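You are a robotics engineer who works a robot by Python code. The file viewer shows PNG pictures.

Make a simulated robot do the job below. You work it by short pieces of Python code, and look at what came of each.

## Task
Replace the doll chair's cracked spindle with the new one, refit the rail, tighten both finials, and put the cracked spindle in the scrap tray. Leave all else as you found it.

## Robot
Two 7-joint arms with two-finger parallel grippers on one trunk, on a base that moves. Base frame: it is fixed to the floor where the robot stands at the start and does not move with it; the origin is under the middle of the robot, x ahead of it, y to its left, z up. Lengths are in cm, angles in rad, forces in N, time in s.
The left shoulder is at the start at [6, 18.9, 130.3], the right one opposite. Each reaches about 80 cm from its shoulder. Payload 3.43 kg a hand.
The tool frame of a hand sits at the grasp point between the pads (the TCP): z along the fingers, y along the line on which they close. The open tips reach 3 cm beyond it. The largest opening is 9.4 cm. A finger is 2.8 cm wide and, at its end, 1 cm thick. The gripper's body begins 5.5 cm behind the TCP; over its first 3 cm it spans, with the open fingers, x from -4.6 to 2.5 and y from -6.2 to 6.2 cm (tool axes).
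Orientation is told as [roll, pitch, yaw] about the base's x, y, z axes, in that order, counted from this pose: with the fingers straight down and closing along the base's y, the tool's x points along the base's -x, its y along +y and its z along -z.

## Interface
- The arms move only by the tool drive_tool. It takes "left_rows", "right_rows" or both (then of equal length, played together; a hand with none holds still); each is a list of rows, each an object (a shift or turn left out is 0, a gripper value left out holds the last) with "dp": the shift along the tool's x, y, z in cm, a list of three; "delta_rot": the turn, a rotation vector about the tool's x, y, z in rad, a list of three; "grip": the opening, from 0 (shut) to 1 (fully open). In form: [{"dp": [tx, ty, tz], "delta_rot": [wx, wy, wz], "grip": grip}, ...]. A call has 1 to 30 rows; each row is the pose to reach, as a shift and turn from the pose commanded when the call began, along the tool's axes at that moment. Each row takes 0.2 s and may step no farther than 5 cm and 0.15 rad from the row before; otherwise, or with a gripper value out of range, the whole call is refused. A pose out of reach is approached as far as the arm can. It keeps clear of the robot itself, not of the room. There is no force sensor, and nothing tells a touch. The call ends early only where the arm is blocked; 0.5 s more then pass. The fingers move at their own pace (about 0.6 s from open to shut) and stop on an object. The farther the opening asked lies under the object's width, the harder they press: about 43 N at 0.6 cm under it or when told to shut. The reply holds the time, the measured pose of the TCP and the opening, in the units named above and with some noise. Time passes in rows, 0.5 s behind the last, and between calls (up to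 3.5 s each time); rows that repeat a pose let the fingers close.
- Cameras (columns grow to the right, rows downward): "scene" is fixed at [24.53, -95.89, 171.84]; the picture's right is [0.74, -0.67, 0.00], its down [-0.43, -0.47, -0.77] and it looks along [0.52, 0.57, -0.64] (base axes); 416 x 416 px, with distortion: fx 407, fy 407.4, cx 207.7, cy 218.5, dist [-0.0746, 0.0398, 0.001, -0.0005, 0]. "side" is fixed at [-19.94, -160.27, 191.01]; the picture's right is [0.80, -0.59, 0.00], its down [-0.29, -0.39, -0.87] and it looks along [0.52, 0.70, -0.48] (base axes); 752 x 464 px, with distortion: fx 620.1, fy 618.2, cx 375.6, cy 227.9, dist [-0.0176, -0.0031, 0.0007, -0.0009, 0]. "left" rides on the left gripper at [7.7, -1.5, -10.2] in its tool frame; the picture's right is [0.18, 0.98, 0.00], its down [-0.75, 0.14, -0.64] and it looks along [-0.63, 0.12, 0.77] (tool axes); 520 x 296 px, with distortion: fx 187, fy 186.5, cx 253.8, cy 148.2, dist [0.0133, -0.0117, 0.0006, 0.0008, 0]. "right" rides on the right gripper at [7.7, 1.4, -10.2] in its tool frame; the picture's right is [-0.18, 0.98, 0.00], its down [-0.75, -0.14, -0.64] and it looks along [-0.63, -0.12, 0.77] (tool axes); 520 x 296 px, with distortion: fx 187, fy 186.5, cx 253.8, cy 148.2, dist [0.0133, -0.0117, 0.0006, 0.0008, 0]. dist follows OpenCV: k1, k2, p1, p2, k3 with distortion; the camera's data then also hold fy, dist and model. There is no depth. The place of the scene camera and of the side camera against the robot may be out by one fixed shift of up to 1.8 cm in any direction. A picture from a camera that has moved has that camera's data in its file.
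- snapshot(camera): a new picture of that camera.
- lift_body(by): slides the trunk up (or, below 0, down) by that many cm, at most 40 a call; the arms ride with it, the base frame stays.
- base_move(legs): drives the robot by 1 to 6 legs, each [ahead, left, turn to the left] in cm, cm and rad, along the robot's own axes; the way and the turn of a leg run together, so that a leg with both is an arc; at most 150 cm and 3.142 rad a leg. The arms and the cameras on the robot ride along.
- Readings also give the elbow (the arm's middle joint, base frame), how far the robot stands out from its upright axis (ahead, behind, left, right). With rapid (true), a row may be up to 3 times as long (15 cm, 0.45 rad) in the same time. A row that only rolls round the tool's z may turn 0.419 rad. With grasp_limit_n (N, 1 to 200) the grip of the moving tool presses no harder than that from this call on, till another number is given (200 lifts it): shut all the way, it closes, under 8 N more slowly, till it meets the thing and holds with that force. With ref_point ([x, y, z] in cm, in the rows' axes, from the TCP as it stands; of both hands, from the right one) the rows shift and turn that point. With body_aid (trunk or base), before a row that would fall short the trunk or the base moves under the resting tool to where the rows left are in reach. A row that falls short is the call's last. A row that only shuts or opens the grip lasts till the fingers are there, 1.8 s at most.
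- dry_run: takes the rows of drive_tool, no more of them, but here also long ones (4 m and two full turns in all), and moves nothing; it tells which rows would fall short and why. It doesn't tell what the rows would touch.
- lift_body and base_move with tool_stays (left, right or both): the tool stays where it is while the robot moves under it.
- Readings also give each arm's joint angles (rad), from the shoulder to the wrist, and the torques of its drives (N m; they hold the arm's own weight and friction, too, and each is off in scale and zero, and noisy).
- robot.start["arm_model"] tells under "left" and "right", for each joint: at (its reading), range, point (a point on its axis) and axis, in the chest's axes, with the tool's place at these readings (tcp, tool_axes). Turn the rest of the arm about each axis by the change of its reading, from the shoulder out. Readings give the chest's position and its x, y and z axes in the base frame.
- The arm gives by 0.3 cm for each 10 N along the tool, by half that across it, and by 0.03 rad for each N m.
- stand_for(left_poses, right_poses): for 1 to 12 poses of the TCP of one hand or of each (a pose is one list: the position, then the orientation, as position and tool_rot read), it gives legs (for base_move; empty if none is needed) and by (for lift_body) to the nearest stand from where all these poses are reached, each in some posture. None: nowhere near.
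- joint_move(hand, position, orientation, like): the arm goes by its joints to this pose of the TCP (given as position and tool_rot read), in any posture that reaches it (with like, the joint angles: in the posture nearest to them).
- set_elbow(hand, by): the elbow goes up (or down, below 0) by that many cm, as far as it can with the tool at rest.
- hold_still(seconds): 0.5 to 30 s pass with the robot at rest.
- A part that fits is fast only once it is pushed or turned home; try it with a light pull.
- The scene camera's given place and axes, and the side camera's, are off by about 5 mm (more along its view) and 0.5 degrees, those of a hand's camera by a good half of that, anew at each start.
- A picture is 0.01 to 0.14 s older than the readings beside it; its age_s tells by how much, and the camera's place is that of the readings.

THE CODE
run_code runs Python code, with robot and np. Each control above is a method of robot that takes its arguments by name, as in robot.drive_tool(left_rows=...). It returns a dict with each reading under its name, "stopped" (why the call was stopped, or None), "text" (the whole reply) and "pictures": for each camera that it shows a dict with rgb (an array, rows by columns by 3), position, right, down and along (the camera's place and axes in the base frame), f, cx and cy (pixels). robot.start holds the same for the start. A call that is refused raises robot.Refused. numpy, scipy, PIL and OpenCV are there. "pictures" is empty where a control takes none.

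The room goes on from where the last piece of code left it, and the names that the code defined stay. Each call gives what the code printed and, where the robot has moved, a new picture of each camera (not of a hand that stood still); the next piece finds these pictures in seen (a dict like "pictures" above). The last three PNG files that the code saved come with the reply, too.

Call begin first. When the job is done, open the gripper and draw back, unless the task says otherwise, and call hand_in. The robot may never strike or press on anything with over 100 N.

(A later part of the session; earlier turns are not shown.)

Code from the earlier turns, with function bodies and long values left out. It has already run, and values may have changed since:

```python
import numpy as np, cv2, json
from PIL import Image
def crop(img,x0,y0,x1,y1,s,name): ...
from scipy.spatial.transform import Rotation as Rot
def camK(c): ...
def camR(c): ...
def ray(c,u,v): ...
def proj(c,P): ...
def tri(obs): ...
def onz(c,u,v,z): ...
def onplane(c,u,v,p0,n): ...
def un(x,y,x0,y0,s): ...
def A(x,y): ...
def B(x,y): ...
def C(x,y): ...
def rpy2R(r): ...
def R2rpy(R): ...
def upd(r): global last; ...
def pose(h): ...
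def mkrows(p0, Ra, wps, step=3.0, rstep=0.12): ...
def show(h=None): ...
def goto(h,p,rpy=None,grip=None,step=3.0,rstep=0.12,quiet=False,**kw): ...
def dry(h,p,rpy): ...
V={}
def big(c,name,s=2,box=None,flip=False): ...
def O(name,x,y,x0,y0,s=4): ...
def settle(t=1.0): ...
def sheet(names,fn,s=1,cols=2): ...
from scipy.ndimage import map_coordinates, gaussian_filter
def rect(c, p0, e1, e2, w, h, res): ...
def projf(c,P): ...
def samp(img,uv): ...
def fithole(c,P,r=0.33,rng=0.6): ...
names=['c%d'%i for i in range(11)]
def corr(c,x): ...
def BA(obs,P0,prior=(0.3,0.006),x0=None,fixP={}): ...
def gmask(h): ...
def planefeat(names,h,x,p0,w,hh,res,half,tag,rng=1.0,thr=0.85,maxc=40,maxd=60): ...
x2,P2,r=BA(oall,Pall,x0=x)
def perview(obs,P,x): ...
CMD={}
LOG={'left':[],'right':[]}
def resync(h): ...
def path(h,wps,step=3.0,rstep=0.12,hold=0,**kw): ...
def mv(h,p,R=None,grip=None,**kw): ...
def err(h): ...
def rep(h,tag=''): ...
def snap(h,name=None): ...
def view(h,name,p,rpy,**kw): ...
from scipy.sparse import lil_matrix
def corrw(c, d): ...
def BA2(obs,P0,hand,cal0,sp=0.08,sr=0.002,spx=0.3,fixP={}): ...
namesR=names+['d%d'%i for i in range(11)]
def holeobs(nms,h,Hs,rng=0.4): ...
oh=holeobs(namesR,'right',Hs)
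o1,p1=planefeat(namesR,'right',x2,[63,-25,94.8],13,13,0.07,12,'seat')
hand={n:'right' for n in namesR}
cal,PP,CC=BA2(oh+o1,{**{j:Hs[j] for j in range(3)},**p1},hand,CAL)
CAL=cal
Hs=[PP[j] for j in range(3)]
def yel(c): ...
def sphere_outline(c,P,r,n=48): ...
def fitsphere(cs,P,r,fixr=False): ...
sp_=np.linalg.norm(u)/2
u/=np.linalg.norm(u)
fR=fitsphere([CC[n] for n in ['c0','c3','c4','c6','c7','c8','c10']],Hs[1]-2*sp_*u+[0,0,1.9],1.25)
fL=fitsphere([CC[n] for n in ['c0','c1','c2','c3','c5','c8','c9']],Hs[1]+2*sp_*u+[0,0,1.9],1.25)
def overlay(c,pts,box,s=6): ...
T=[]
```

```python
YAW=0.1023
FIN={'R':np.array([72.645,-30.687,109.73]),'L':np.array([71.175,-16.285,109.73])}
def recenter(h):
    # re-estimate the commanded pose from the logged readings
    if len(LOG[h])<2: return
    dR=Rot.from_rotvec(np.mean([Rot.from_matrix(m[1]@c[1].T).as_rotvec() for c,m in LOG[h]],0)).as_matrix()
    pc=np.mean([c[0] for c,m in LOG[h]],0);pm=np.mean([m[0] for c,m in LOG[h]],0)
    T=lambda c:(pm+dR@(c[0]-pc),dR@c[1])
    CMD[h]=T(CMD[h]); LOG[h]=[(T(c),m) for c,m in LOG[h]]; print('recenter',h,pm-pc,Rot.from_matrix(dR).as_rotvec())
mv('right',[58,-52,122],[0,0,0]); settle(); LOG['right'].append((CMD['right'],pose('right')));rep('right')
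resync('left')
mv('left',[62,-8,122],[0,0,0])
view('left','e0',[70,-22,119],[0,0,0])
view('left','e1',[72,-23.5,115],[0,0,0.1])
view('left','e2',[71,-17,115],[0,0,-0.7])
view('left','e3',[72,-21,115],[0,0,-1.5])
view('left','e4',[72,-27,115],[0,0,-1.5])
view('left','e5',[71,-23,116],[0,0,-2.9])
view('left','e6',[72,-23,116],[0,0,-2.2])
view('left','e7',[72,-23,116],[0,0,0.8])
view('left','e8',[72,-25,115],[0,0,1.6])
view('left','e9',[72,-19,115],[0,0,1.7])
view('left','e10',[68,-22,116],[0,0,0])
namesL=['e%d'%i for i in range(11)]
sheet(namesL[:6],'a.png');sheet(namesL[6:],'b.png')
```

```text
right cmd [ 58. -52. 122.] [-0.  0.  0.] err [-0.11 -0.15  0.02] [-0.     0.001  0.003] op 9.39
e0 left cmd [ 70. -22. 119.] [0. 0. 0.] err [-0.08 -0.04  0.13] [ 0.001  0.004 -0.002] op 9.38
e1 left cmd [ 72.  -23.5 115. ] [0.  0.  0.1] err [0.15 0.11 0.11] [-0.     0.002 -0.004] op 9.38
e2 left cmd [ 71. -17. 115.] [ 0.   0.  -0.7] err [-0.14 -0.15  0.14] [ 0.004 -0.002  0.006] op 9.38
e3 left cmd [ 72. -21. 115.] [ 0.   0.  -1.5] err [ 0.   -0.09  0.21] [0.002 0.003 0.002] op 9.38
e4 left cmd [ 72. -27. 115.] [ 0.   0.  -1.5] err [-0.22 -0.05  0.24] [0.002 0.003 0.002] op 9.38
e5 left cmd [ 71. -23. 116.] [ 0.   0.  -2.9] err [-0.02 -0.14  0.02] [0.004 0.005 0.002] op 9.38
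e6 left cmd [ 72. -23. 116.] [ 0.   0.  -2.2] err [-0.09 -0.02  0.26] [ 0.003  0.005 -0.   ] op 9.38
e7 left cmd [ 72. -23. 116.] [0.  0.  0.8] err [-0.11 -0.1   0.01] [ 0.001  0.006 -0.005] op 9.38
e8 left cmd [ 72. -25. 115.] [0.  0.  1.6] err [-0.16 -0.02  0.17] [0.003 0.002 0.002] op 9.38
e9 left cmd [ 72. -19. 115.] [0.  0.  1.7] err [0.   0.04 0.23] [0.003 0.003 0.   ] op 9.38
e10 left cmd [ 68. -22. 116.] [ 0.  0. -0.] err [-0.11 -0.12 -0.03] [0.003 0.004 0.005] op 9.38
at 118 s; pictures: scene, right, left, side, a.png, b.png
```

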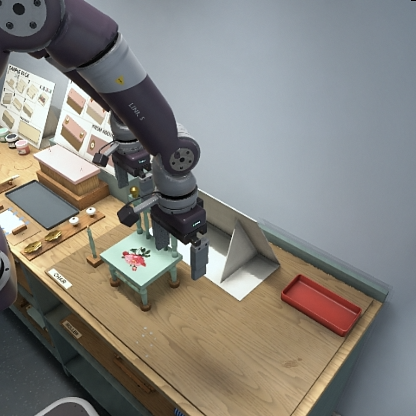

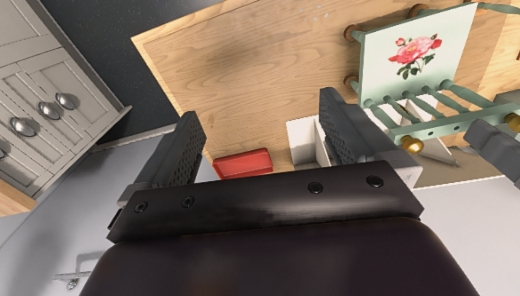

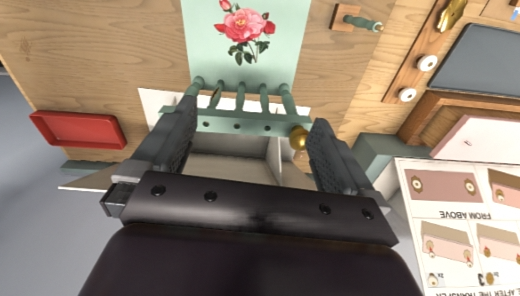

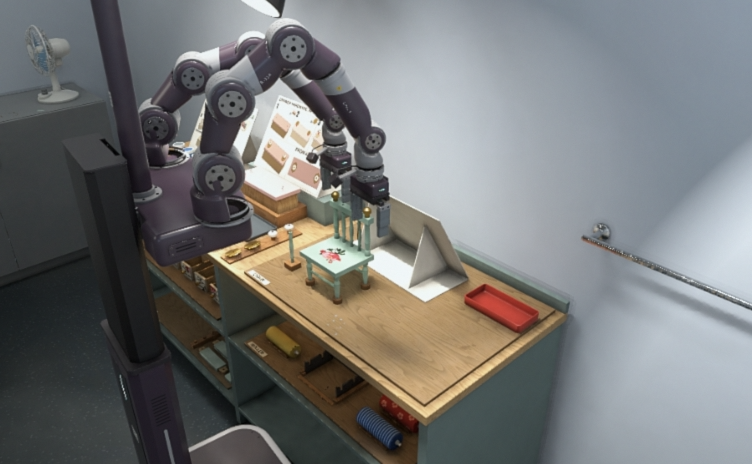

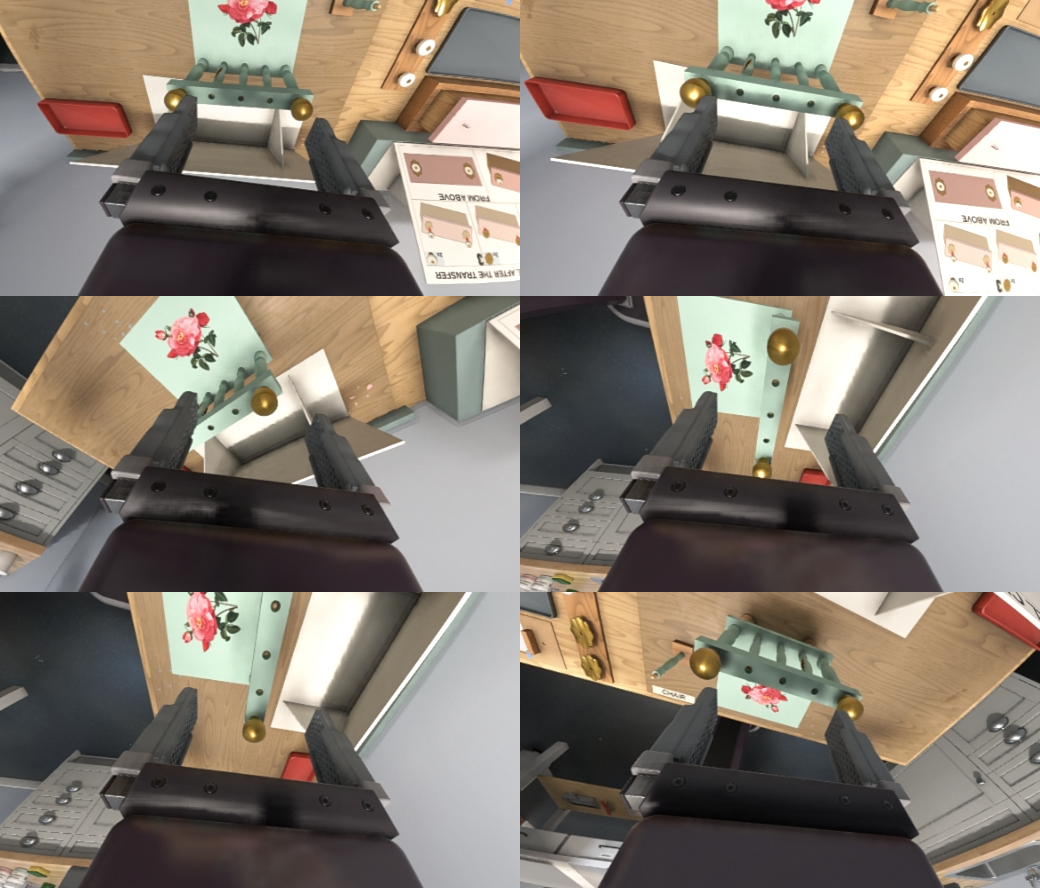

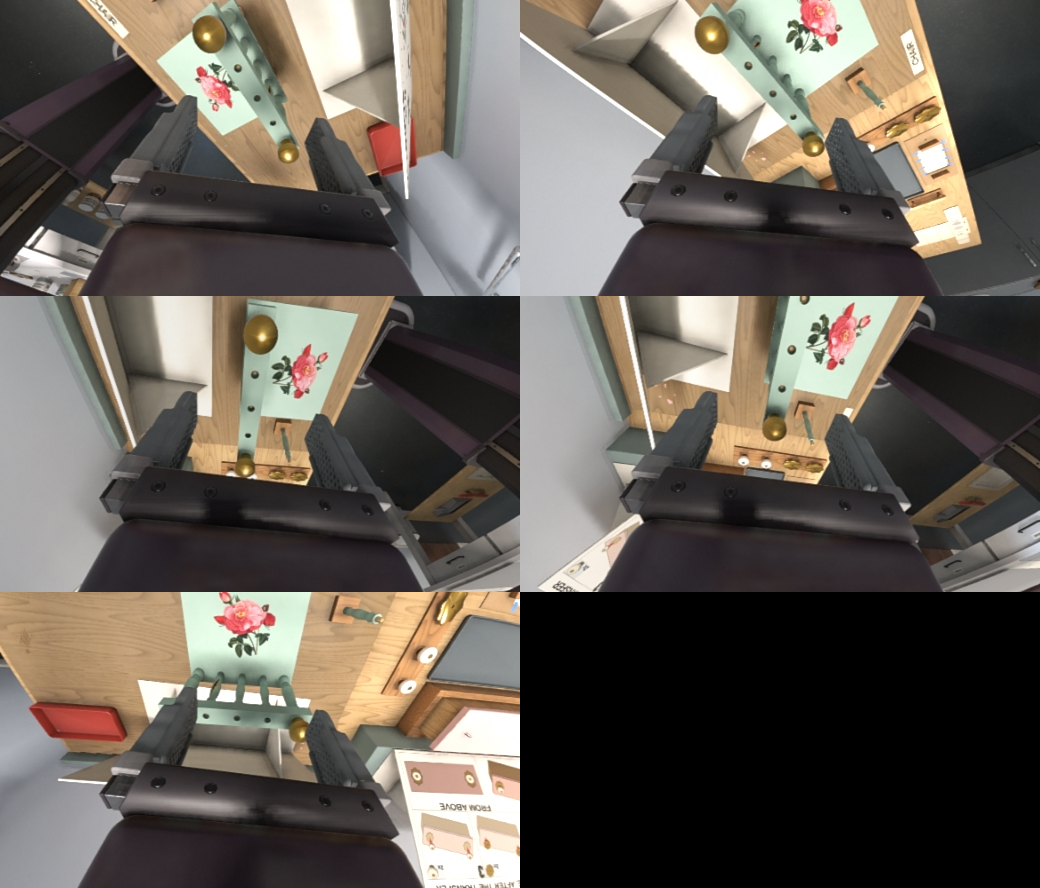

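```python
recenter('left')
ohL=holeobs(namesL,'left',Hs,rng=0.8)
print(len(ohL))
# seat features in both hands' views
def planefeat2(nms,p0,w,hh,res,half,tag,cams=None,**kw):
    global corr,gmask
    e1=np.array([0,-1.,0]);e2=np.array([-1.,0,0]);p0=np.array(p0,float);I={};M={};cs={}
    for n in nms:
        c=cams[n] if cams and n in cams else corr(V[n],CAL[hand[n]]);cs[n]=c
        g=cv2.cvtColor(rect(c,p0,e1,e2,w,hh,res),cv2.COLOR_RGB2GRAY).astype(np.float32); g=np.log(g+20)
        I[n]=cv2.GaussianBlur(g,(0,0),1.0)-cv2.GaussianBlur(g,(0,0),8)
        cm=dict(c);cm['rgb']=gmask(hand[n])*255; M[n]=cv2.erode((rect(cm,p0,e1,e2,w,hh,res)>250).astype(np.uint8),np.ones((2*half+5,2*half+5),np.uint8),borderValue=0)
    def w3(a,b): return p0+((a+.5)*res-w/2)*e1+((b+.5)*res-hh/2)*e2
    out=[];P0={};used=[];R=int(kw.get('rng',1.0)/res);thr=kw.get('thr',0.85)
    for n in nms:
        pts=cv2.goodFeaturesToTrack(I[n],40,0.02,half,mask=M[n],blockSize=half)
        if pts is None: continue
        for a,b in pts[:,0].astype(int):
            if any(abs(a-u)<half and abs(b-v)<half for u,v in used): continue
            T=I[n][b-half:b+half+1,a-half:a+half+1]; l=[]
            for m in nms:
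                if not M[m][b,a]: continue
                r=match1(I[m],T,a,b,half,R,thr)
                if r is not None: l.append((m,projf(cs[m],w3(r[0],r[1]))[0],r[2]))
            if len(l)>=3:
                k=tag+str(len(P0));P0[k]=w3(a,b);used.append((a,b));out+=[(m,k,uv,s) for m,uv,s in l]
    print(tag,len(P0),len(out)); return out,P0
def match1(Im,T,a,b,half,R,thr):
    y0,x0=max(0,b-half-R),max(0,a-half-R); W=Im[y0:b+half+R+1,x0:a+half+R+1]
    cc=cv2.matchTemplate(W,T,cv2.TM_CCOEFF_NORMED); j,i=np.unravel_index(cc.argmax(),cc.shape)
    if cc[j,i]<thr or i in(0,cc.shape[1]-1) or j in(0,cc.shape[0]-1): return None
    Hh=np.array([[cc[j,i+1]+cc[j,i-1]-2*cc[j,i],(cc[j+1,i+1]+cc[j-1,i-1]-cc[j+1,i-1]-cc[j-1,i+1])/4],[0,cc[j+1,i]+cc[j-1,i]-2*cc[j,i]]]);Hh[1,0]=Hh[0,1]
    if np.linalg.eigvalsh(-Hh)[0]<0.02: return None
    d=-np.linalg.solve(Hh,[(cc[j,i+1]-cc[j,i-1])/2,(cc[j+1,i]-cc[j-1,i])/2])
    if abs(d).max()>1: return None
    return x0+half+i+d[0],y0+half+j+d[1],cc[j,i]
for n in namesL: hand[n]='left'
o1,p1=planefeat2(namesR+namesL,[63,-25,94.78],13,13,0.07,12,'seat',cams=CC,rng=1.2)
cal,PP,CC=BA2(oh+ohL+o1,{**{j:Hs[j] for j in range(3)},**p1},hand,CAL)
CAL=cal; Hs=[PP[j] for j in range(3)]; print(Hs, np.mean([PP[k][2] for k in p1]))
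for n in namesL+namesR[:11]:
    print(n,CC[n]['position']-corr(V[n],CAL[hand[n]])['position'])
mv('left',[60,-10,118],[0,0,0])
view('left','n0',[61,-6.5,106],[0,0,0])
view('left','n1',[54,-6.5,97],[0,-0.7,0])
big(V['n0'],'a.png',4,(130,0,390,200));big(V['n1'],'b.png',4,(130,0,390,200))
```

```text
recenter left [-0.071 -0.053  0.135] [0.002 0.003 0.001]
29
seat 34 627
L [-0.103 -0.306 -0.4    0.    -0.002  0.003] [0.041 0.121 0.141 0.001 0.002 0.003]
R [-0.199  0.132  0.252  0.003 -0.005  0.004] [0.037 0.12  0.14  0.001 0.002 0.003]
px rms 0.06087041556076388 view sd [0.058 0.054 0.041 0.001 0.001 0.   ] it 8
[array([ 72.315, -27.044, 107.666]), array([ 71.944, -23.441, 107.655]), array([ 71.573, -19.832, 107.667])] 94.61248006106423
e0 [-0.006 -0.012 -0.013]
e1 [ 0.024 -0.086 -0.013]
e2 [-0.004 -0.044  0.053]
e3 [-0.009  0.034  0.007]
e4 [-0.053  0.018 -0.003]
e5 [-0.029 -0.052 -0.007]
e6 [ 0.024 -0.098  0.04 ]
e7 [-0.014  0.023 -0.059]
e8 [-0.025 -0.064 -0.011]
e9 [-0.118 -0.04   0.007]
e10 [-0.051 -0.121  0.01 ]
c0 [-0.004 -0.056 -0.01 ]
c1 [0.016 0.024 0.051]
c2 [-0.009  0.013 -0.01 ]
c3 [ 0.005 -0.031 -0.009]
c4 [0.114 0.052 0.034]
c5 [ 0.061  0.004 -0.042]
c6 [-0.061  0.034  0.025]
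c7 [ 0.092 -0.037  0.069]
c8 [-0.027  0.053  0.042]
c9 [-0.078  0.046 -0.018]
c10 [ 0.123  0.089 -0.058]
n0 left cmd [ 61.   -6.5 106. ] [-0.  0.  0.] err [ 0.04 -0.04  0.11] [-0.002  0.    -0.002] op 9.38
n1 left cmd [54.  -6.5 97. ] [-0.  -0.7  0. ] err [-0.11  0.07  0.02] [-0.     0.004  0.002] op 9.38
at 127 s; pictures: scene, left, side, a.png, b.png
```

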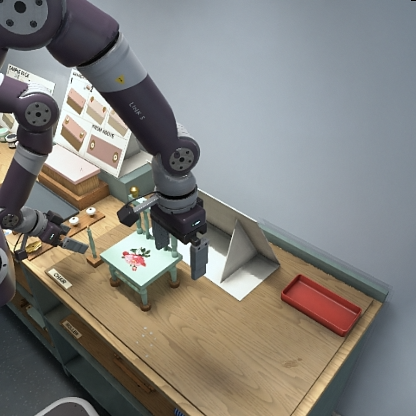

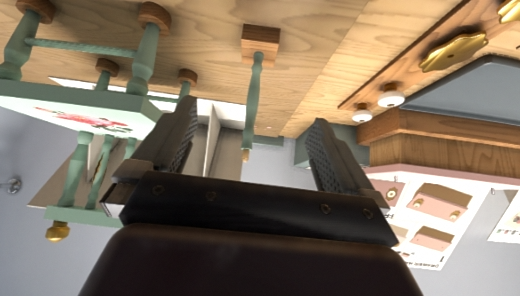

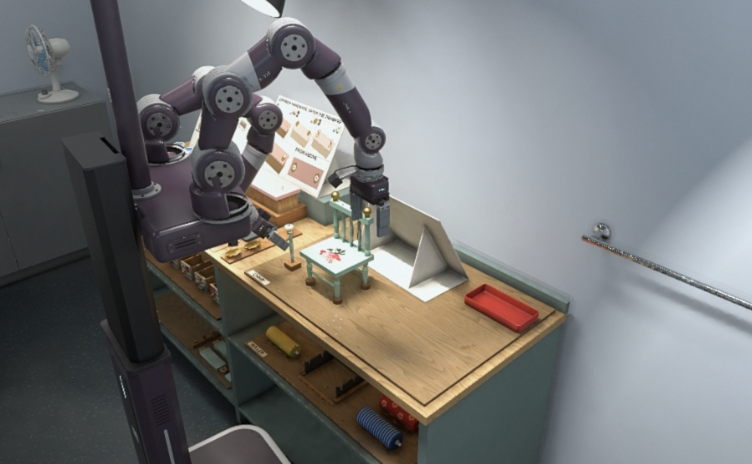

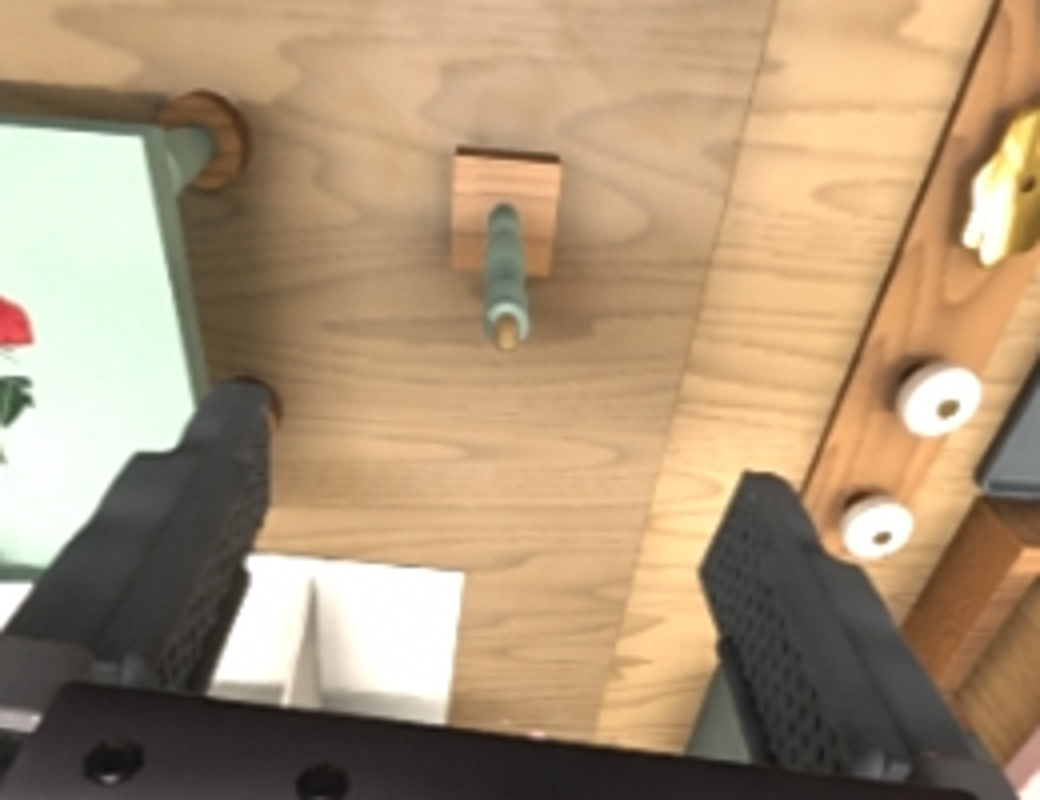

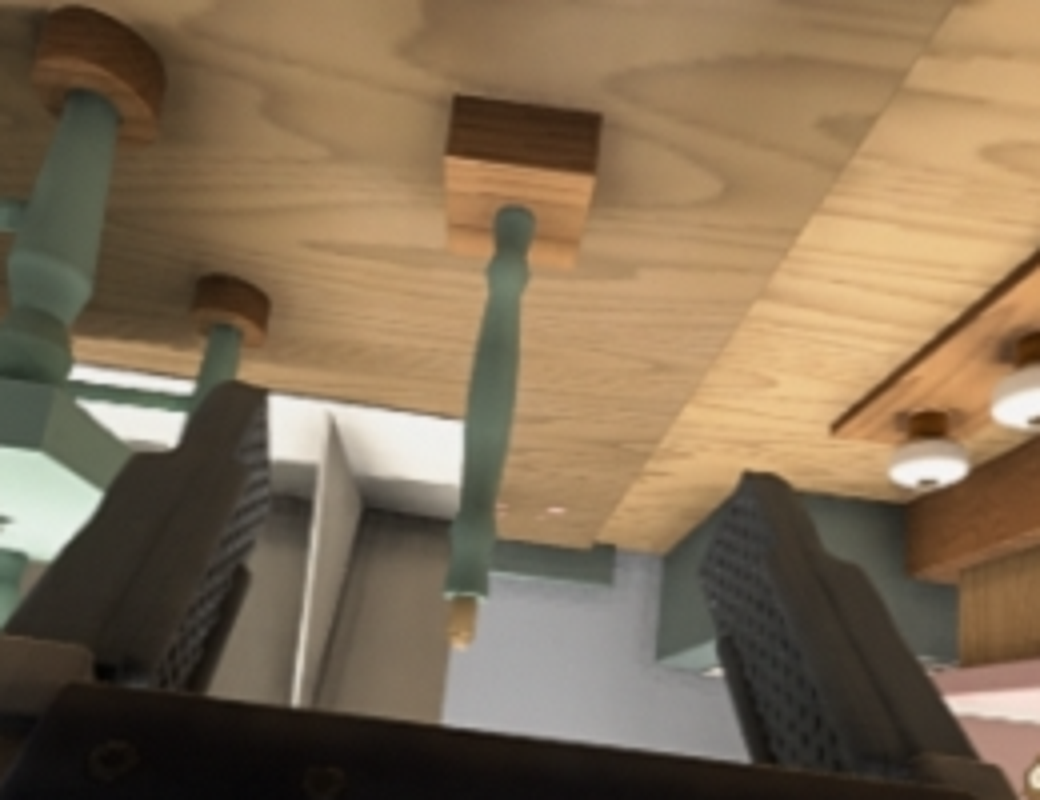

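```python
def cc_(n): return CC[n] if n in CC else corr(V[n],CAL[hand[n]])
def O(name,x,y,x0,y0,s=4): return (cc_(name),*un(x,y,x0,y0,s))
hand['n0']=hand['n1']='left'
print('tip',tri([O('n0',506,339,130,0),O('n1',461,645,130,0)]))
print('shoulder',tri([O('n0',507,322,130,0),O('n1',466,594,130,0)]))
print('base',tri([O('n0',503,216,130,0),O('n1',515,218,130,0)]))
print('block top corner',tri([O('n0',456,154,130,0),O('n1',445,155,130,0)]),tri([O('n0',561,162,130,0),O('n1',596,173,130,0)]))
print('block bottom corner',tri([O('n0',457,147,130,0),O('n1',454,96,130,0)]),tri([O('n0',559,155,130,0),O('n1',603,114,130,0)]))
_view=view
def view(h,name,p,rpy,**kw):
    hand[name]=h; CC.pop(name,None); return _view(h,name,p,rpy,**kw)
mv('left',[54,-6.5,108],[0,-0.7,0])
view('left','f0',[63.5,-16,110],[0,-0.95,0])
big(V['f0'],'a.png',6,(170,30,340,190),flip=True)
mv('left',[56,-8,116],[0,-0.5,0])
mv('left',[56,8,122],[0,0,0])
mv('right',[68,-40,124],[0,0,0]); mv('right',[70,-36,124],[0,0,1.5]); mv('right',[70,-36,124],[0,0,3.0])
Rv=Rot.from_euler('y',-0.55).as_matrix()@rpy2R([0,0,3.14])
print(dry('right',[91,-34,123],Rv))
```

```text
tip (array([60.087, -6.584, 97.347]), [0.0, 0.0])
shoulder (array([60.129, -6.578, 96.002]), [0.04, 0.04])
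base (array([60.066, -6.598, 84.921]), [0.0, 0.0])
block top corner (array([58.335, -8.719, 84.844]), [0.04, 0.04]) (array([57.917, -4.814, 84.798]), [0.0, 0.0])
block bottom corner (array([58.419, -8.734, 82.95 ]), [0.02, 0.02]) (array([57.997, -4.765, 82.905]), [0.01, 0.01])
f0 left cmd [ 63.5 -16.  110. ] [-0.   -0.95  0.  ] err [-0.03  0.05 -0.16] [-0.     0.002  0.001] op 9.38
every row is in reach
at 143 s; pictures: scene, right, left, side, a.png
```

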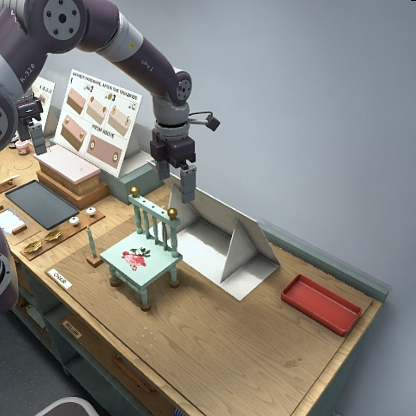

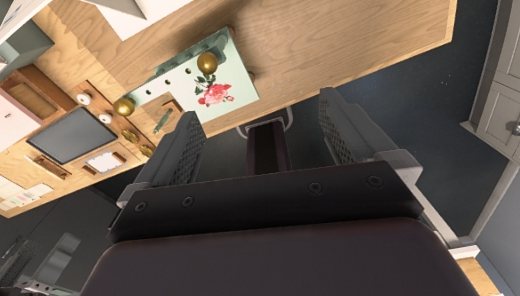

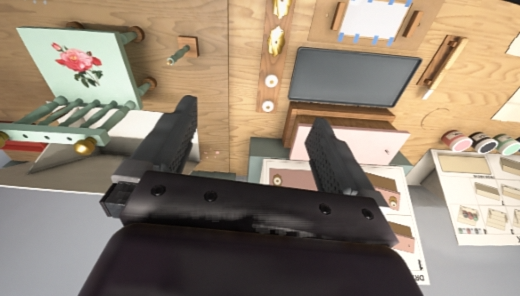

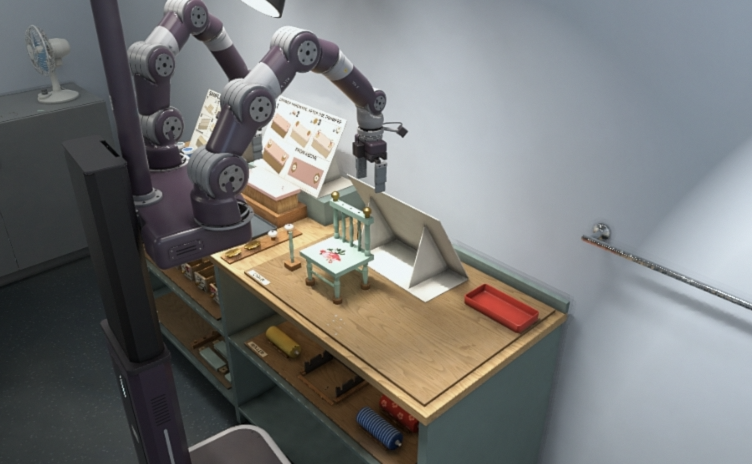

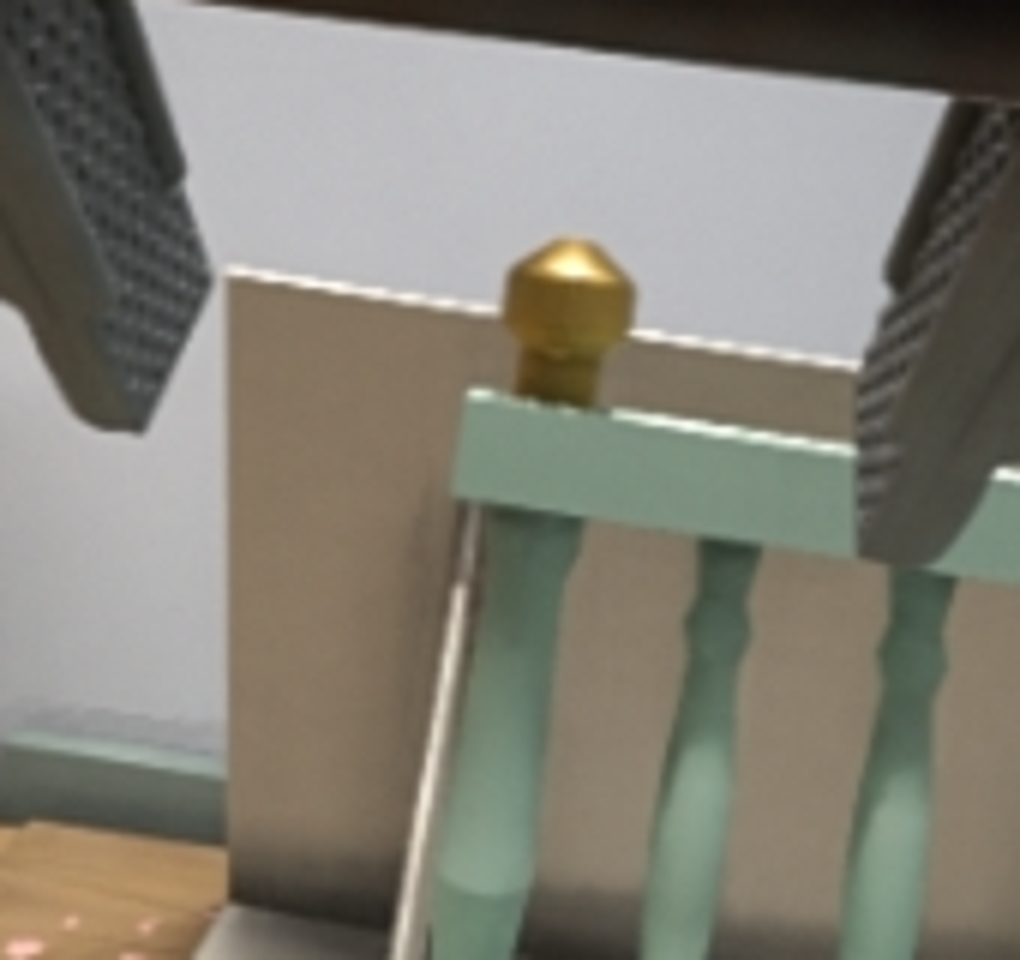

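```python
view('right','k0',[91,-34,123],Rv)
c=cc_('k0')
tl,_=tri([(CC['c0'],410,129),(CC['c2'],0,0)][:1]+[(CC['c3'],997-520,466-296)]); print(tl,_)
big(c,'a.png',2,flip=False)
```

```text
k0 right cmd [ 91. -34. 123.] [-0.001  0.55   3.14 ] err [0.15 0.03 0.05] [ 0.002  0.001 -0.006] op 9.39
[ 83.159  -5.159 109.391] [0.08, 0.08]
at 146 s; pictures: scene, right, side, a.png
```

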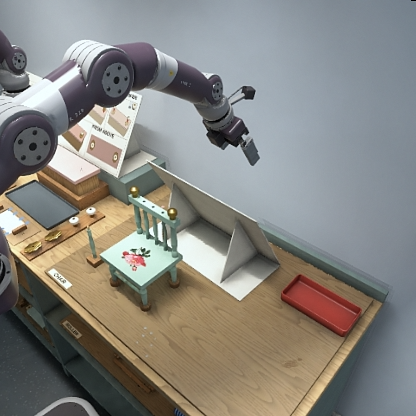

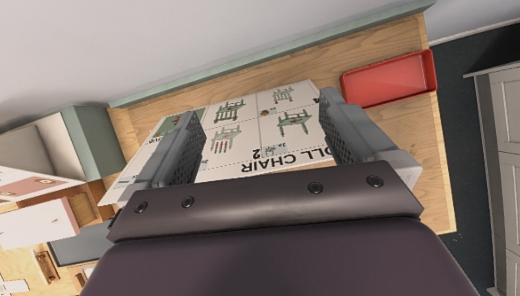

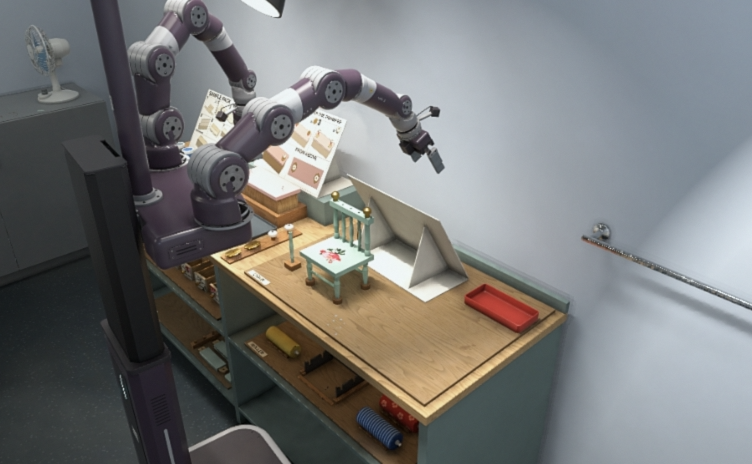

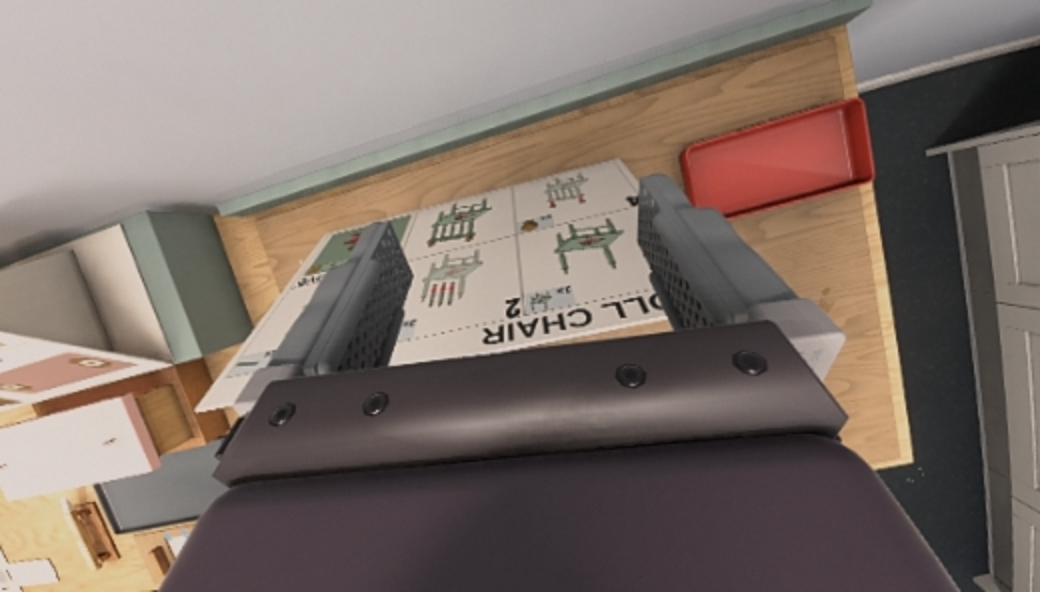

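```python
print(dry('right',[91,-18,120],Rv))
view('right','k1',[91,-30,119],Rot.from_euler('y',-0.45).as_matrix()@rpy2R([0,0,3.14]))
view('right','k2',[90,-16,119],Rot.from_euler('y',-0.5).as_matrix()@rpy2R([0,0,3.14]))
big(V['k1'],'a.png',3,(80,30,420,200),flip=True);big(V['k2'],'b.png',3,(130,20,470,200),flip=True)
```

```text
every row is in reach
k1 right cmd [ 91. -30. 119.] [-0.001  0.45   3.14 ] err [-0.2  -0.15 -0.1 ] [0.001 0.001 0.002] op 9.39
k2 right cmd [ 90. -16. 119.] [-0.001  0.5    3.14 ] err [-0.16  0.02  0.19] [ 0.001  0.004 -0.001] op 9.39
at 151 s; pictures: scene, right, side, a.png, b.png
```

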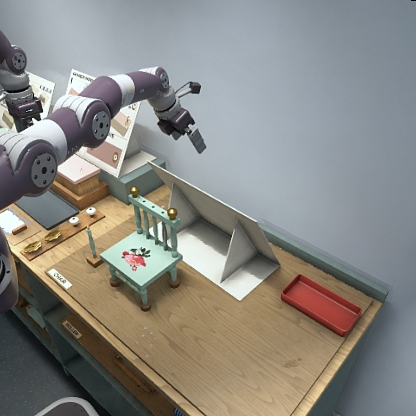

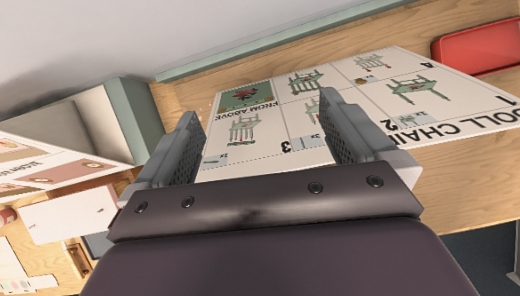

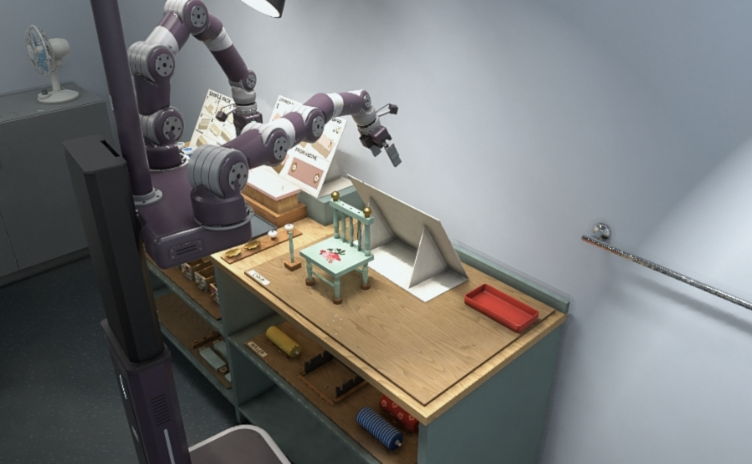

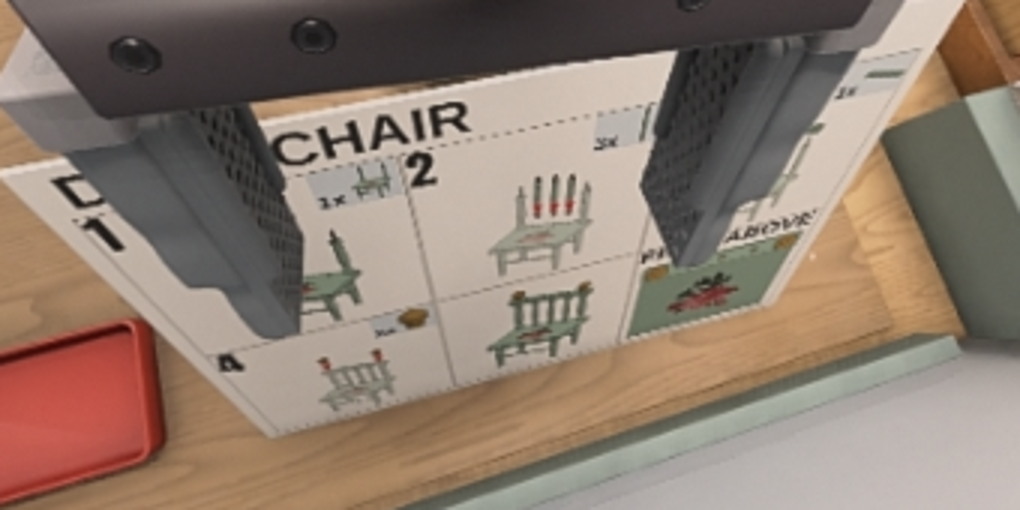

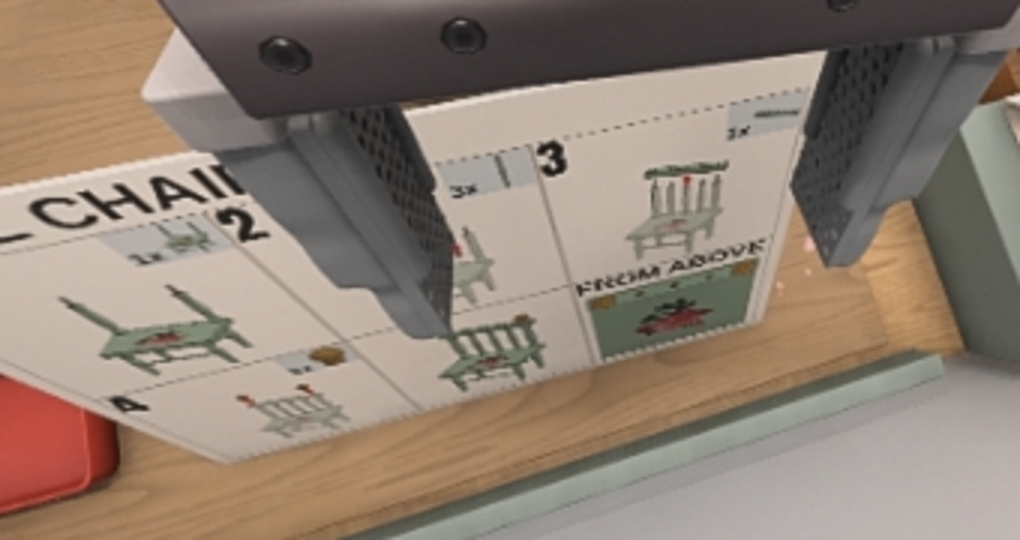

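```python
mv('right',[72,-30,123],[0,0,3.1]); mv('right',[72.6,-30.7,119],[0,0,1.5]); 
u=(Hs[2]-Hs[0]);u[2]=0;u/=np.linalg.norm(u); nrm=np.array([u[1],-u[0],0]); YAW=np.arctan2(-u[0],u[1]); ZR=np.mean([H[2] for H in Hs]); print(u,nrm,YAW,ZR)
MID=np.mean(Hs,0); POST={'R':MID-7.22*u,'L':MID+7.22*u}; print(POST)
c=cc_('f0')
im=rect(c,POST['L']+[0,0,0],-u,[0,0,-1],8,8,0.01)
for k in range(-4,5):
    cv2.line(im,(0,400+100*k),(20,400+100*k),(255,0,0),1);cv2.line(im,(400+100*k,0),(400+100*k,20),(255,0,0),1)
Image.fromarray(im).save('a.png')
view('right','g0',POST['R']+[0,0,7],[0,0,YAW])
recenter('right')
```

```text
[-0.102  0.995  0.   ] [0.995 0.102 0.   ] 0.10263139330422726 107.66272929213488
{'R': array([ 72.684, -30.621, 107.663]), 'L': array([ 71.204, -16.257, 107.663])}
g0 right cmd [ 72.684 -30.621 114.663] [-0.     0.     0.103] err [-0.074  0.041  0.297] [0. 0. 0.] op 9.39
recenter right [ 0.015 -0.077  0.144] [0.003 0.001 0.002]
at 160 s; pictures: scene, right, side, a.png
```

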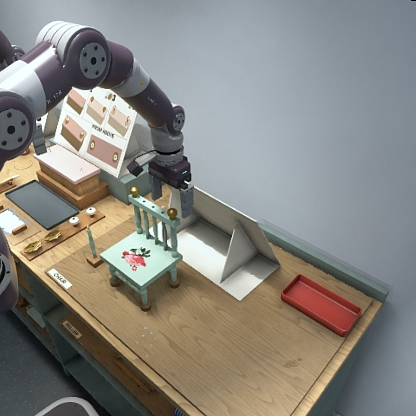

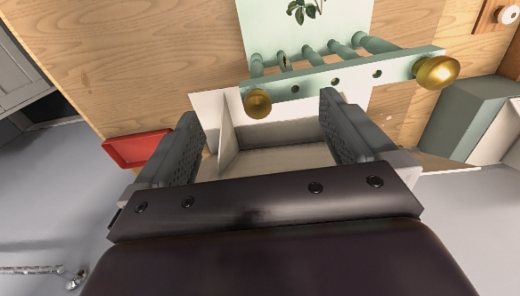

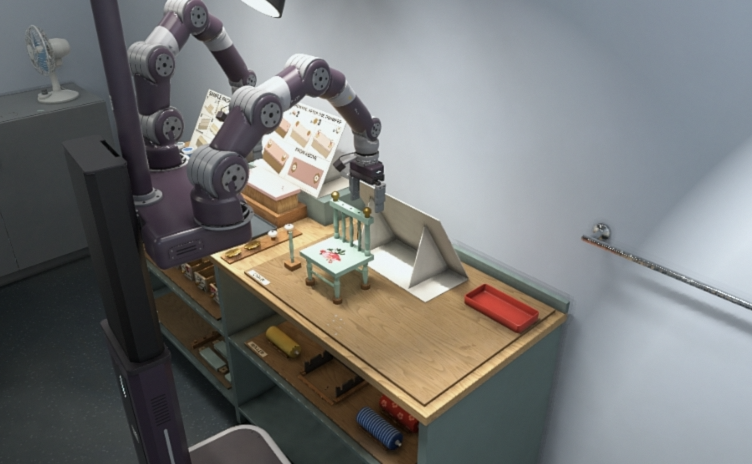

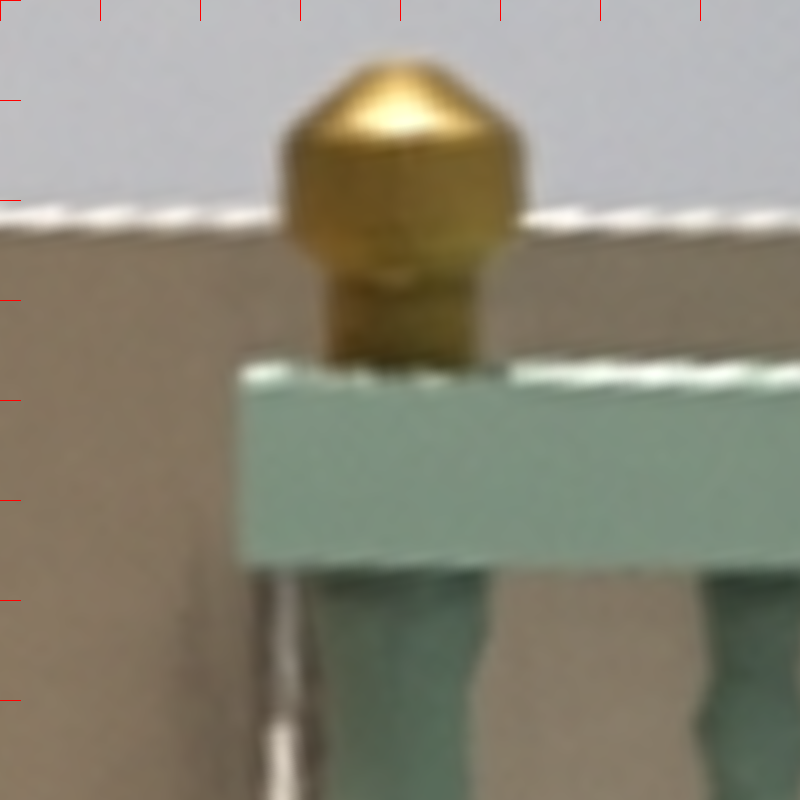

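```python
mv('right',[62,-30,117],[0,0,0.1])
view('right','p0',[58,-25,106],[0,-0.6,0])
view('right','p1',[59,-29,106],[0,-0.6,0.7])
view('right','p2',[61,-31,106],[0,-0.6,1.5])
view('right','p3',[60,-31,103],[0,-0.85,1.2])
mv('right',[60,-38,116],[0,-0.2,0.6]);mv('right',[62,-50,120],[0,0,0])
mv('left',[57,-12,114],[0,-0.3,0])
view('left','q0',[58,-22,106],[0,-0.6,0])
view('left','q1',[59,-18,106],[0,-0.6,-0.7])
view('left','q2',[61,-17,106],[0,-0.6,-1.5])
view('left','q3',[59,-18,105],[0,-0.8,-0.9])
mv('left',[56,-12,114],[0,-0.4,-0.3])
namesP=['p0','p1','p2','p3','q0','q1','q2','q3']
allN=namesR+namesL+namesP
o1,p1=planefeat2(allN,[63,-25,94.65],13,13,0.07,12,'seat',cams=CC,rng=1.2,thr=0.8)
print({n:sum(o[0]==n for o in o1) for n in namesP})
cal,PP,CC=BA2(oh+ohL+o1,{**{j:Hs[j] for j in range(3)},**p1},hand,CAL)
CAL=cal; Hs=[PP[j] for j in range(3)]; ZS=np.mean([PP[k][2] for k in p1]); print(Hs,ZS)
for n in namesP:
    print(n,CC[n]['position']-corr(V[n],CAL[hand[n]])['position'])
sheet(namesP,'a.png')
```

```text
p0 right cmd [ 58. -25. 106.] [-0.  -0.6 -0. ] err [ 0.06  0.18 -0.02] [0.001 0.005 0.002] op 9.39
!! ['right hand out of reach, approached as far as the arm can: row 3 (row 3: joint 3, 5, 7 at its end (1 is at the shoulder); short by 0.4 cm and 0.07 rad)']
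p1 right cmd [ 58.35 -26.53 106.07] [-0.009 -0.6    0.284] err [0. 0. 0.] [0. 0. 0.] op 9.39
!! ['right hand out of reach, approached as far as the arm can: row 1 (row 1: joint 3, 5, 7 at its end (1 is at the shoulder); short by 0.4 cm and 0.087 rad)']
p2 right cmd [ 58.49 -26.49 105.96] [-0.021 -0.595  0.321] err [ 0.   -0.01  0.  ] [0. 0. 0.] op 9.39
!! ['right hand out of reach, approached as far as the arm can: row 1 (row 1: joint 3, 5, 7 at its end (1 is at the shoulder); short by 0.8 cm and 0.105 rad)']
p3 right cmd [ 58.49 -26.5  105.96] [-0.021 -0.595  0.321] err [0. 0. 0.] [0. 0. 0.] op 9.39
!! ['right hand out of reach, approached as far as the arm can: row 1 (row 1: joint 3, 5 at its end (1 is at the shoulder); short by 1.0 cm and 0.035 rad)']
!! ['right hand out of reach, approached as far as the arm can: row 2 (row 2: joint 2, 3, 5 at its end (1 is at the shoulder); short by 1.1 cm and 0.017 rad)']
q0 left cmd [ 58. -22. 106.] [-0.  -0.6  0. ] err [-0.3   0.63  0.23] [-0.036 -0.004  0.01 ] op 9.01
!! ['left hand out of reach, approached as far as the arm can: row 4 (row 4: joint 3, 5, 7 at its end (1 is at the shoulder); short by 0.6 cm and 0.105 rad)']
q1 left cmd [ 58.48 -19.99 105.94] [ 0.01  -0.597 -0.369] err [0.   0.01 0.01] [0. 0. 0.] op 9.38
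!! ['left hand out of reach, approached as far as the arm can: row 1 (row 1: joint 3, 5, 7 at its end (1 is at the shoulder); short by 0.5 cm and 0.105 rad)']
q2 left cmd [ 58.43 -19.99 105.98] [ 0.01  -0.599 -0.378] err [0. 0. 0.] [0. 0. 0.] op 9.38
!! ['left hand out of reach, approached as far as the arm can: row 1 (row 1: joint 3, 5, 7 at its end (1 is at the shoulder); short by 0.5 cm and 0.105 rad)']
q3 left cmd [ 58.45 -20.2  106.04] [ 0.008 -0.602 -0.375] err [0. 0. 0.] [0. 0. 0.] op 9.38
seat 32 836
{'p0': 30, 'p1': 30, 'p2': 30, 'p3': 30, 'q0': 30, 'q1': 29, 'q2': 29, 'q3': 30}
L [-0.119 -0.154 -0.533 -0.001 -0.001  0.002] [0.037 0.08  0.114 0.001 0.002 0.002]
R [-0.2    0.271  0.115  0.002 -0.005  0.003] [0.034 0.078 0.112 0.001 0.002 0.002]
px rms 0.06396202324043983 view sd [0.056 0.053 0.039 0.001 0.001 0.001] it 6
[array([ 72.313, -27.019, 107.982]), array([ 71.938, -23.437, 107.973]), array([ 71.564, -19.85 , 107.986])] 95.06797596337864
p0 [-0.057  0.077  0.033]
p1 [ 0.003  0.034 -0.055]
p2 [-0.014 -0.027 -0.031]
p3 [-0.013 -0.027 -0.032]
q0 [-0.028 -0.059  0.01 ]
q1 [0.057 0.014 0.002]
q2 [-0.038  0.024  0.008]
q3 [ 0.055 -0.005  0.011]
at 185 s; pictures: scene, right, left, side, a.png
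```

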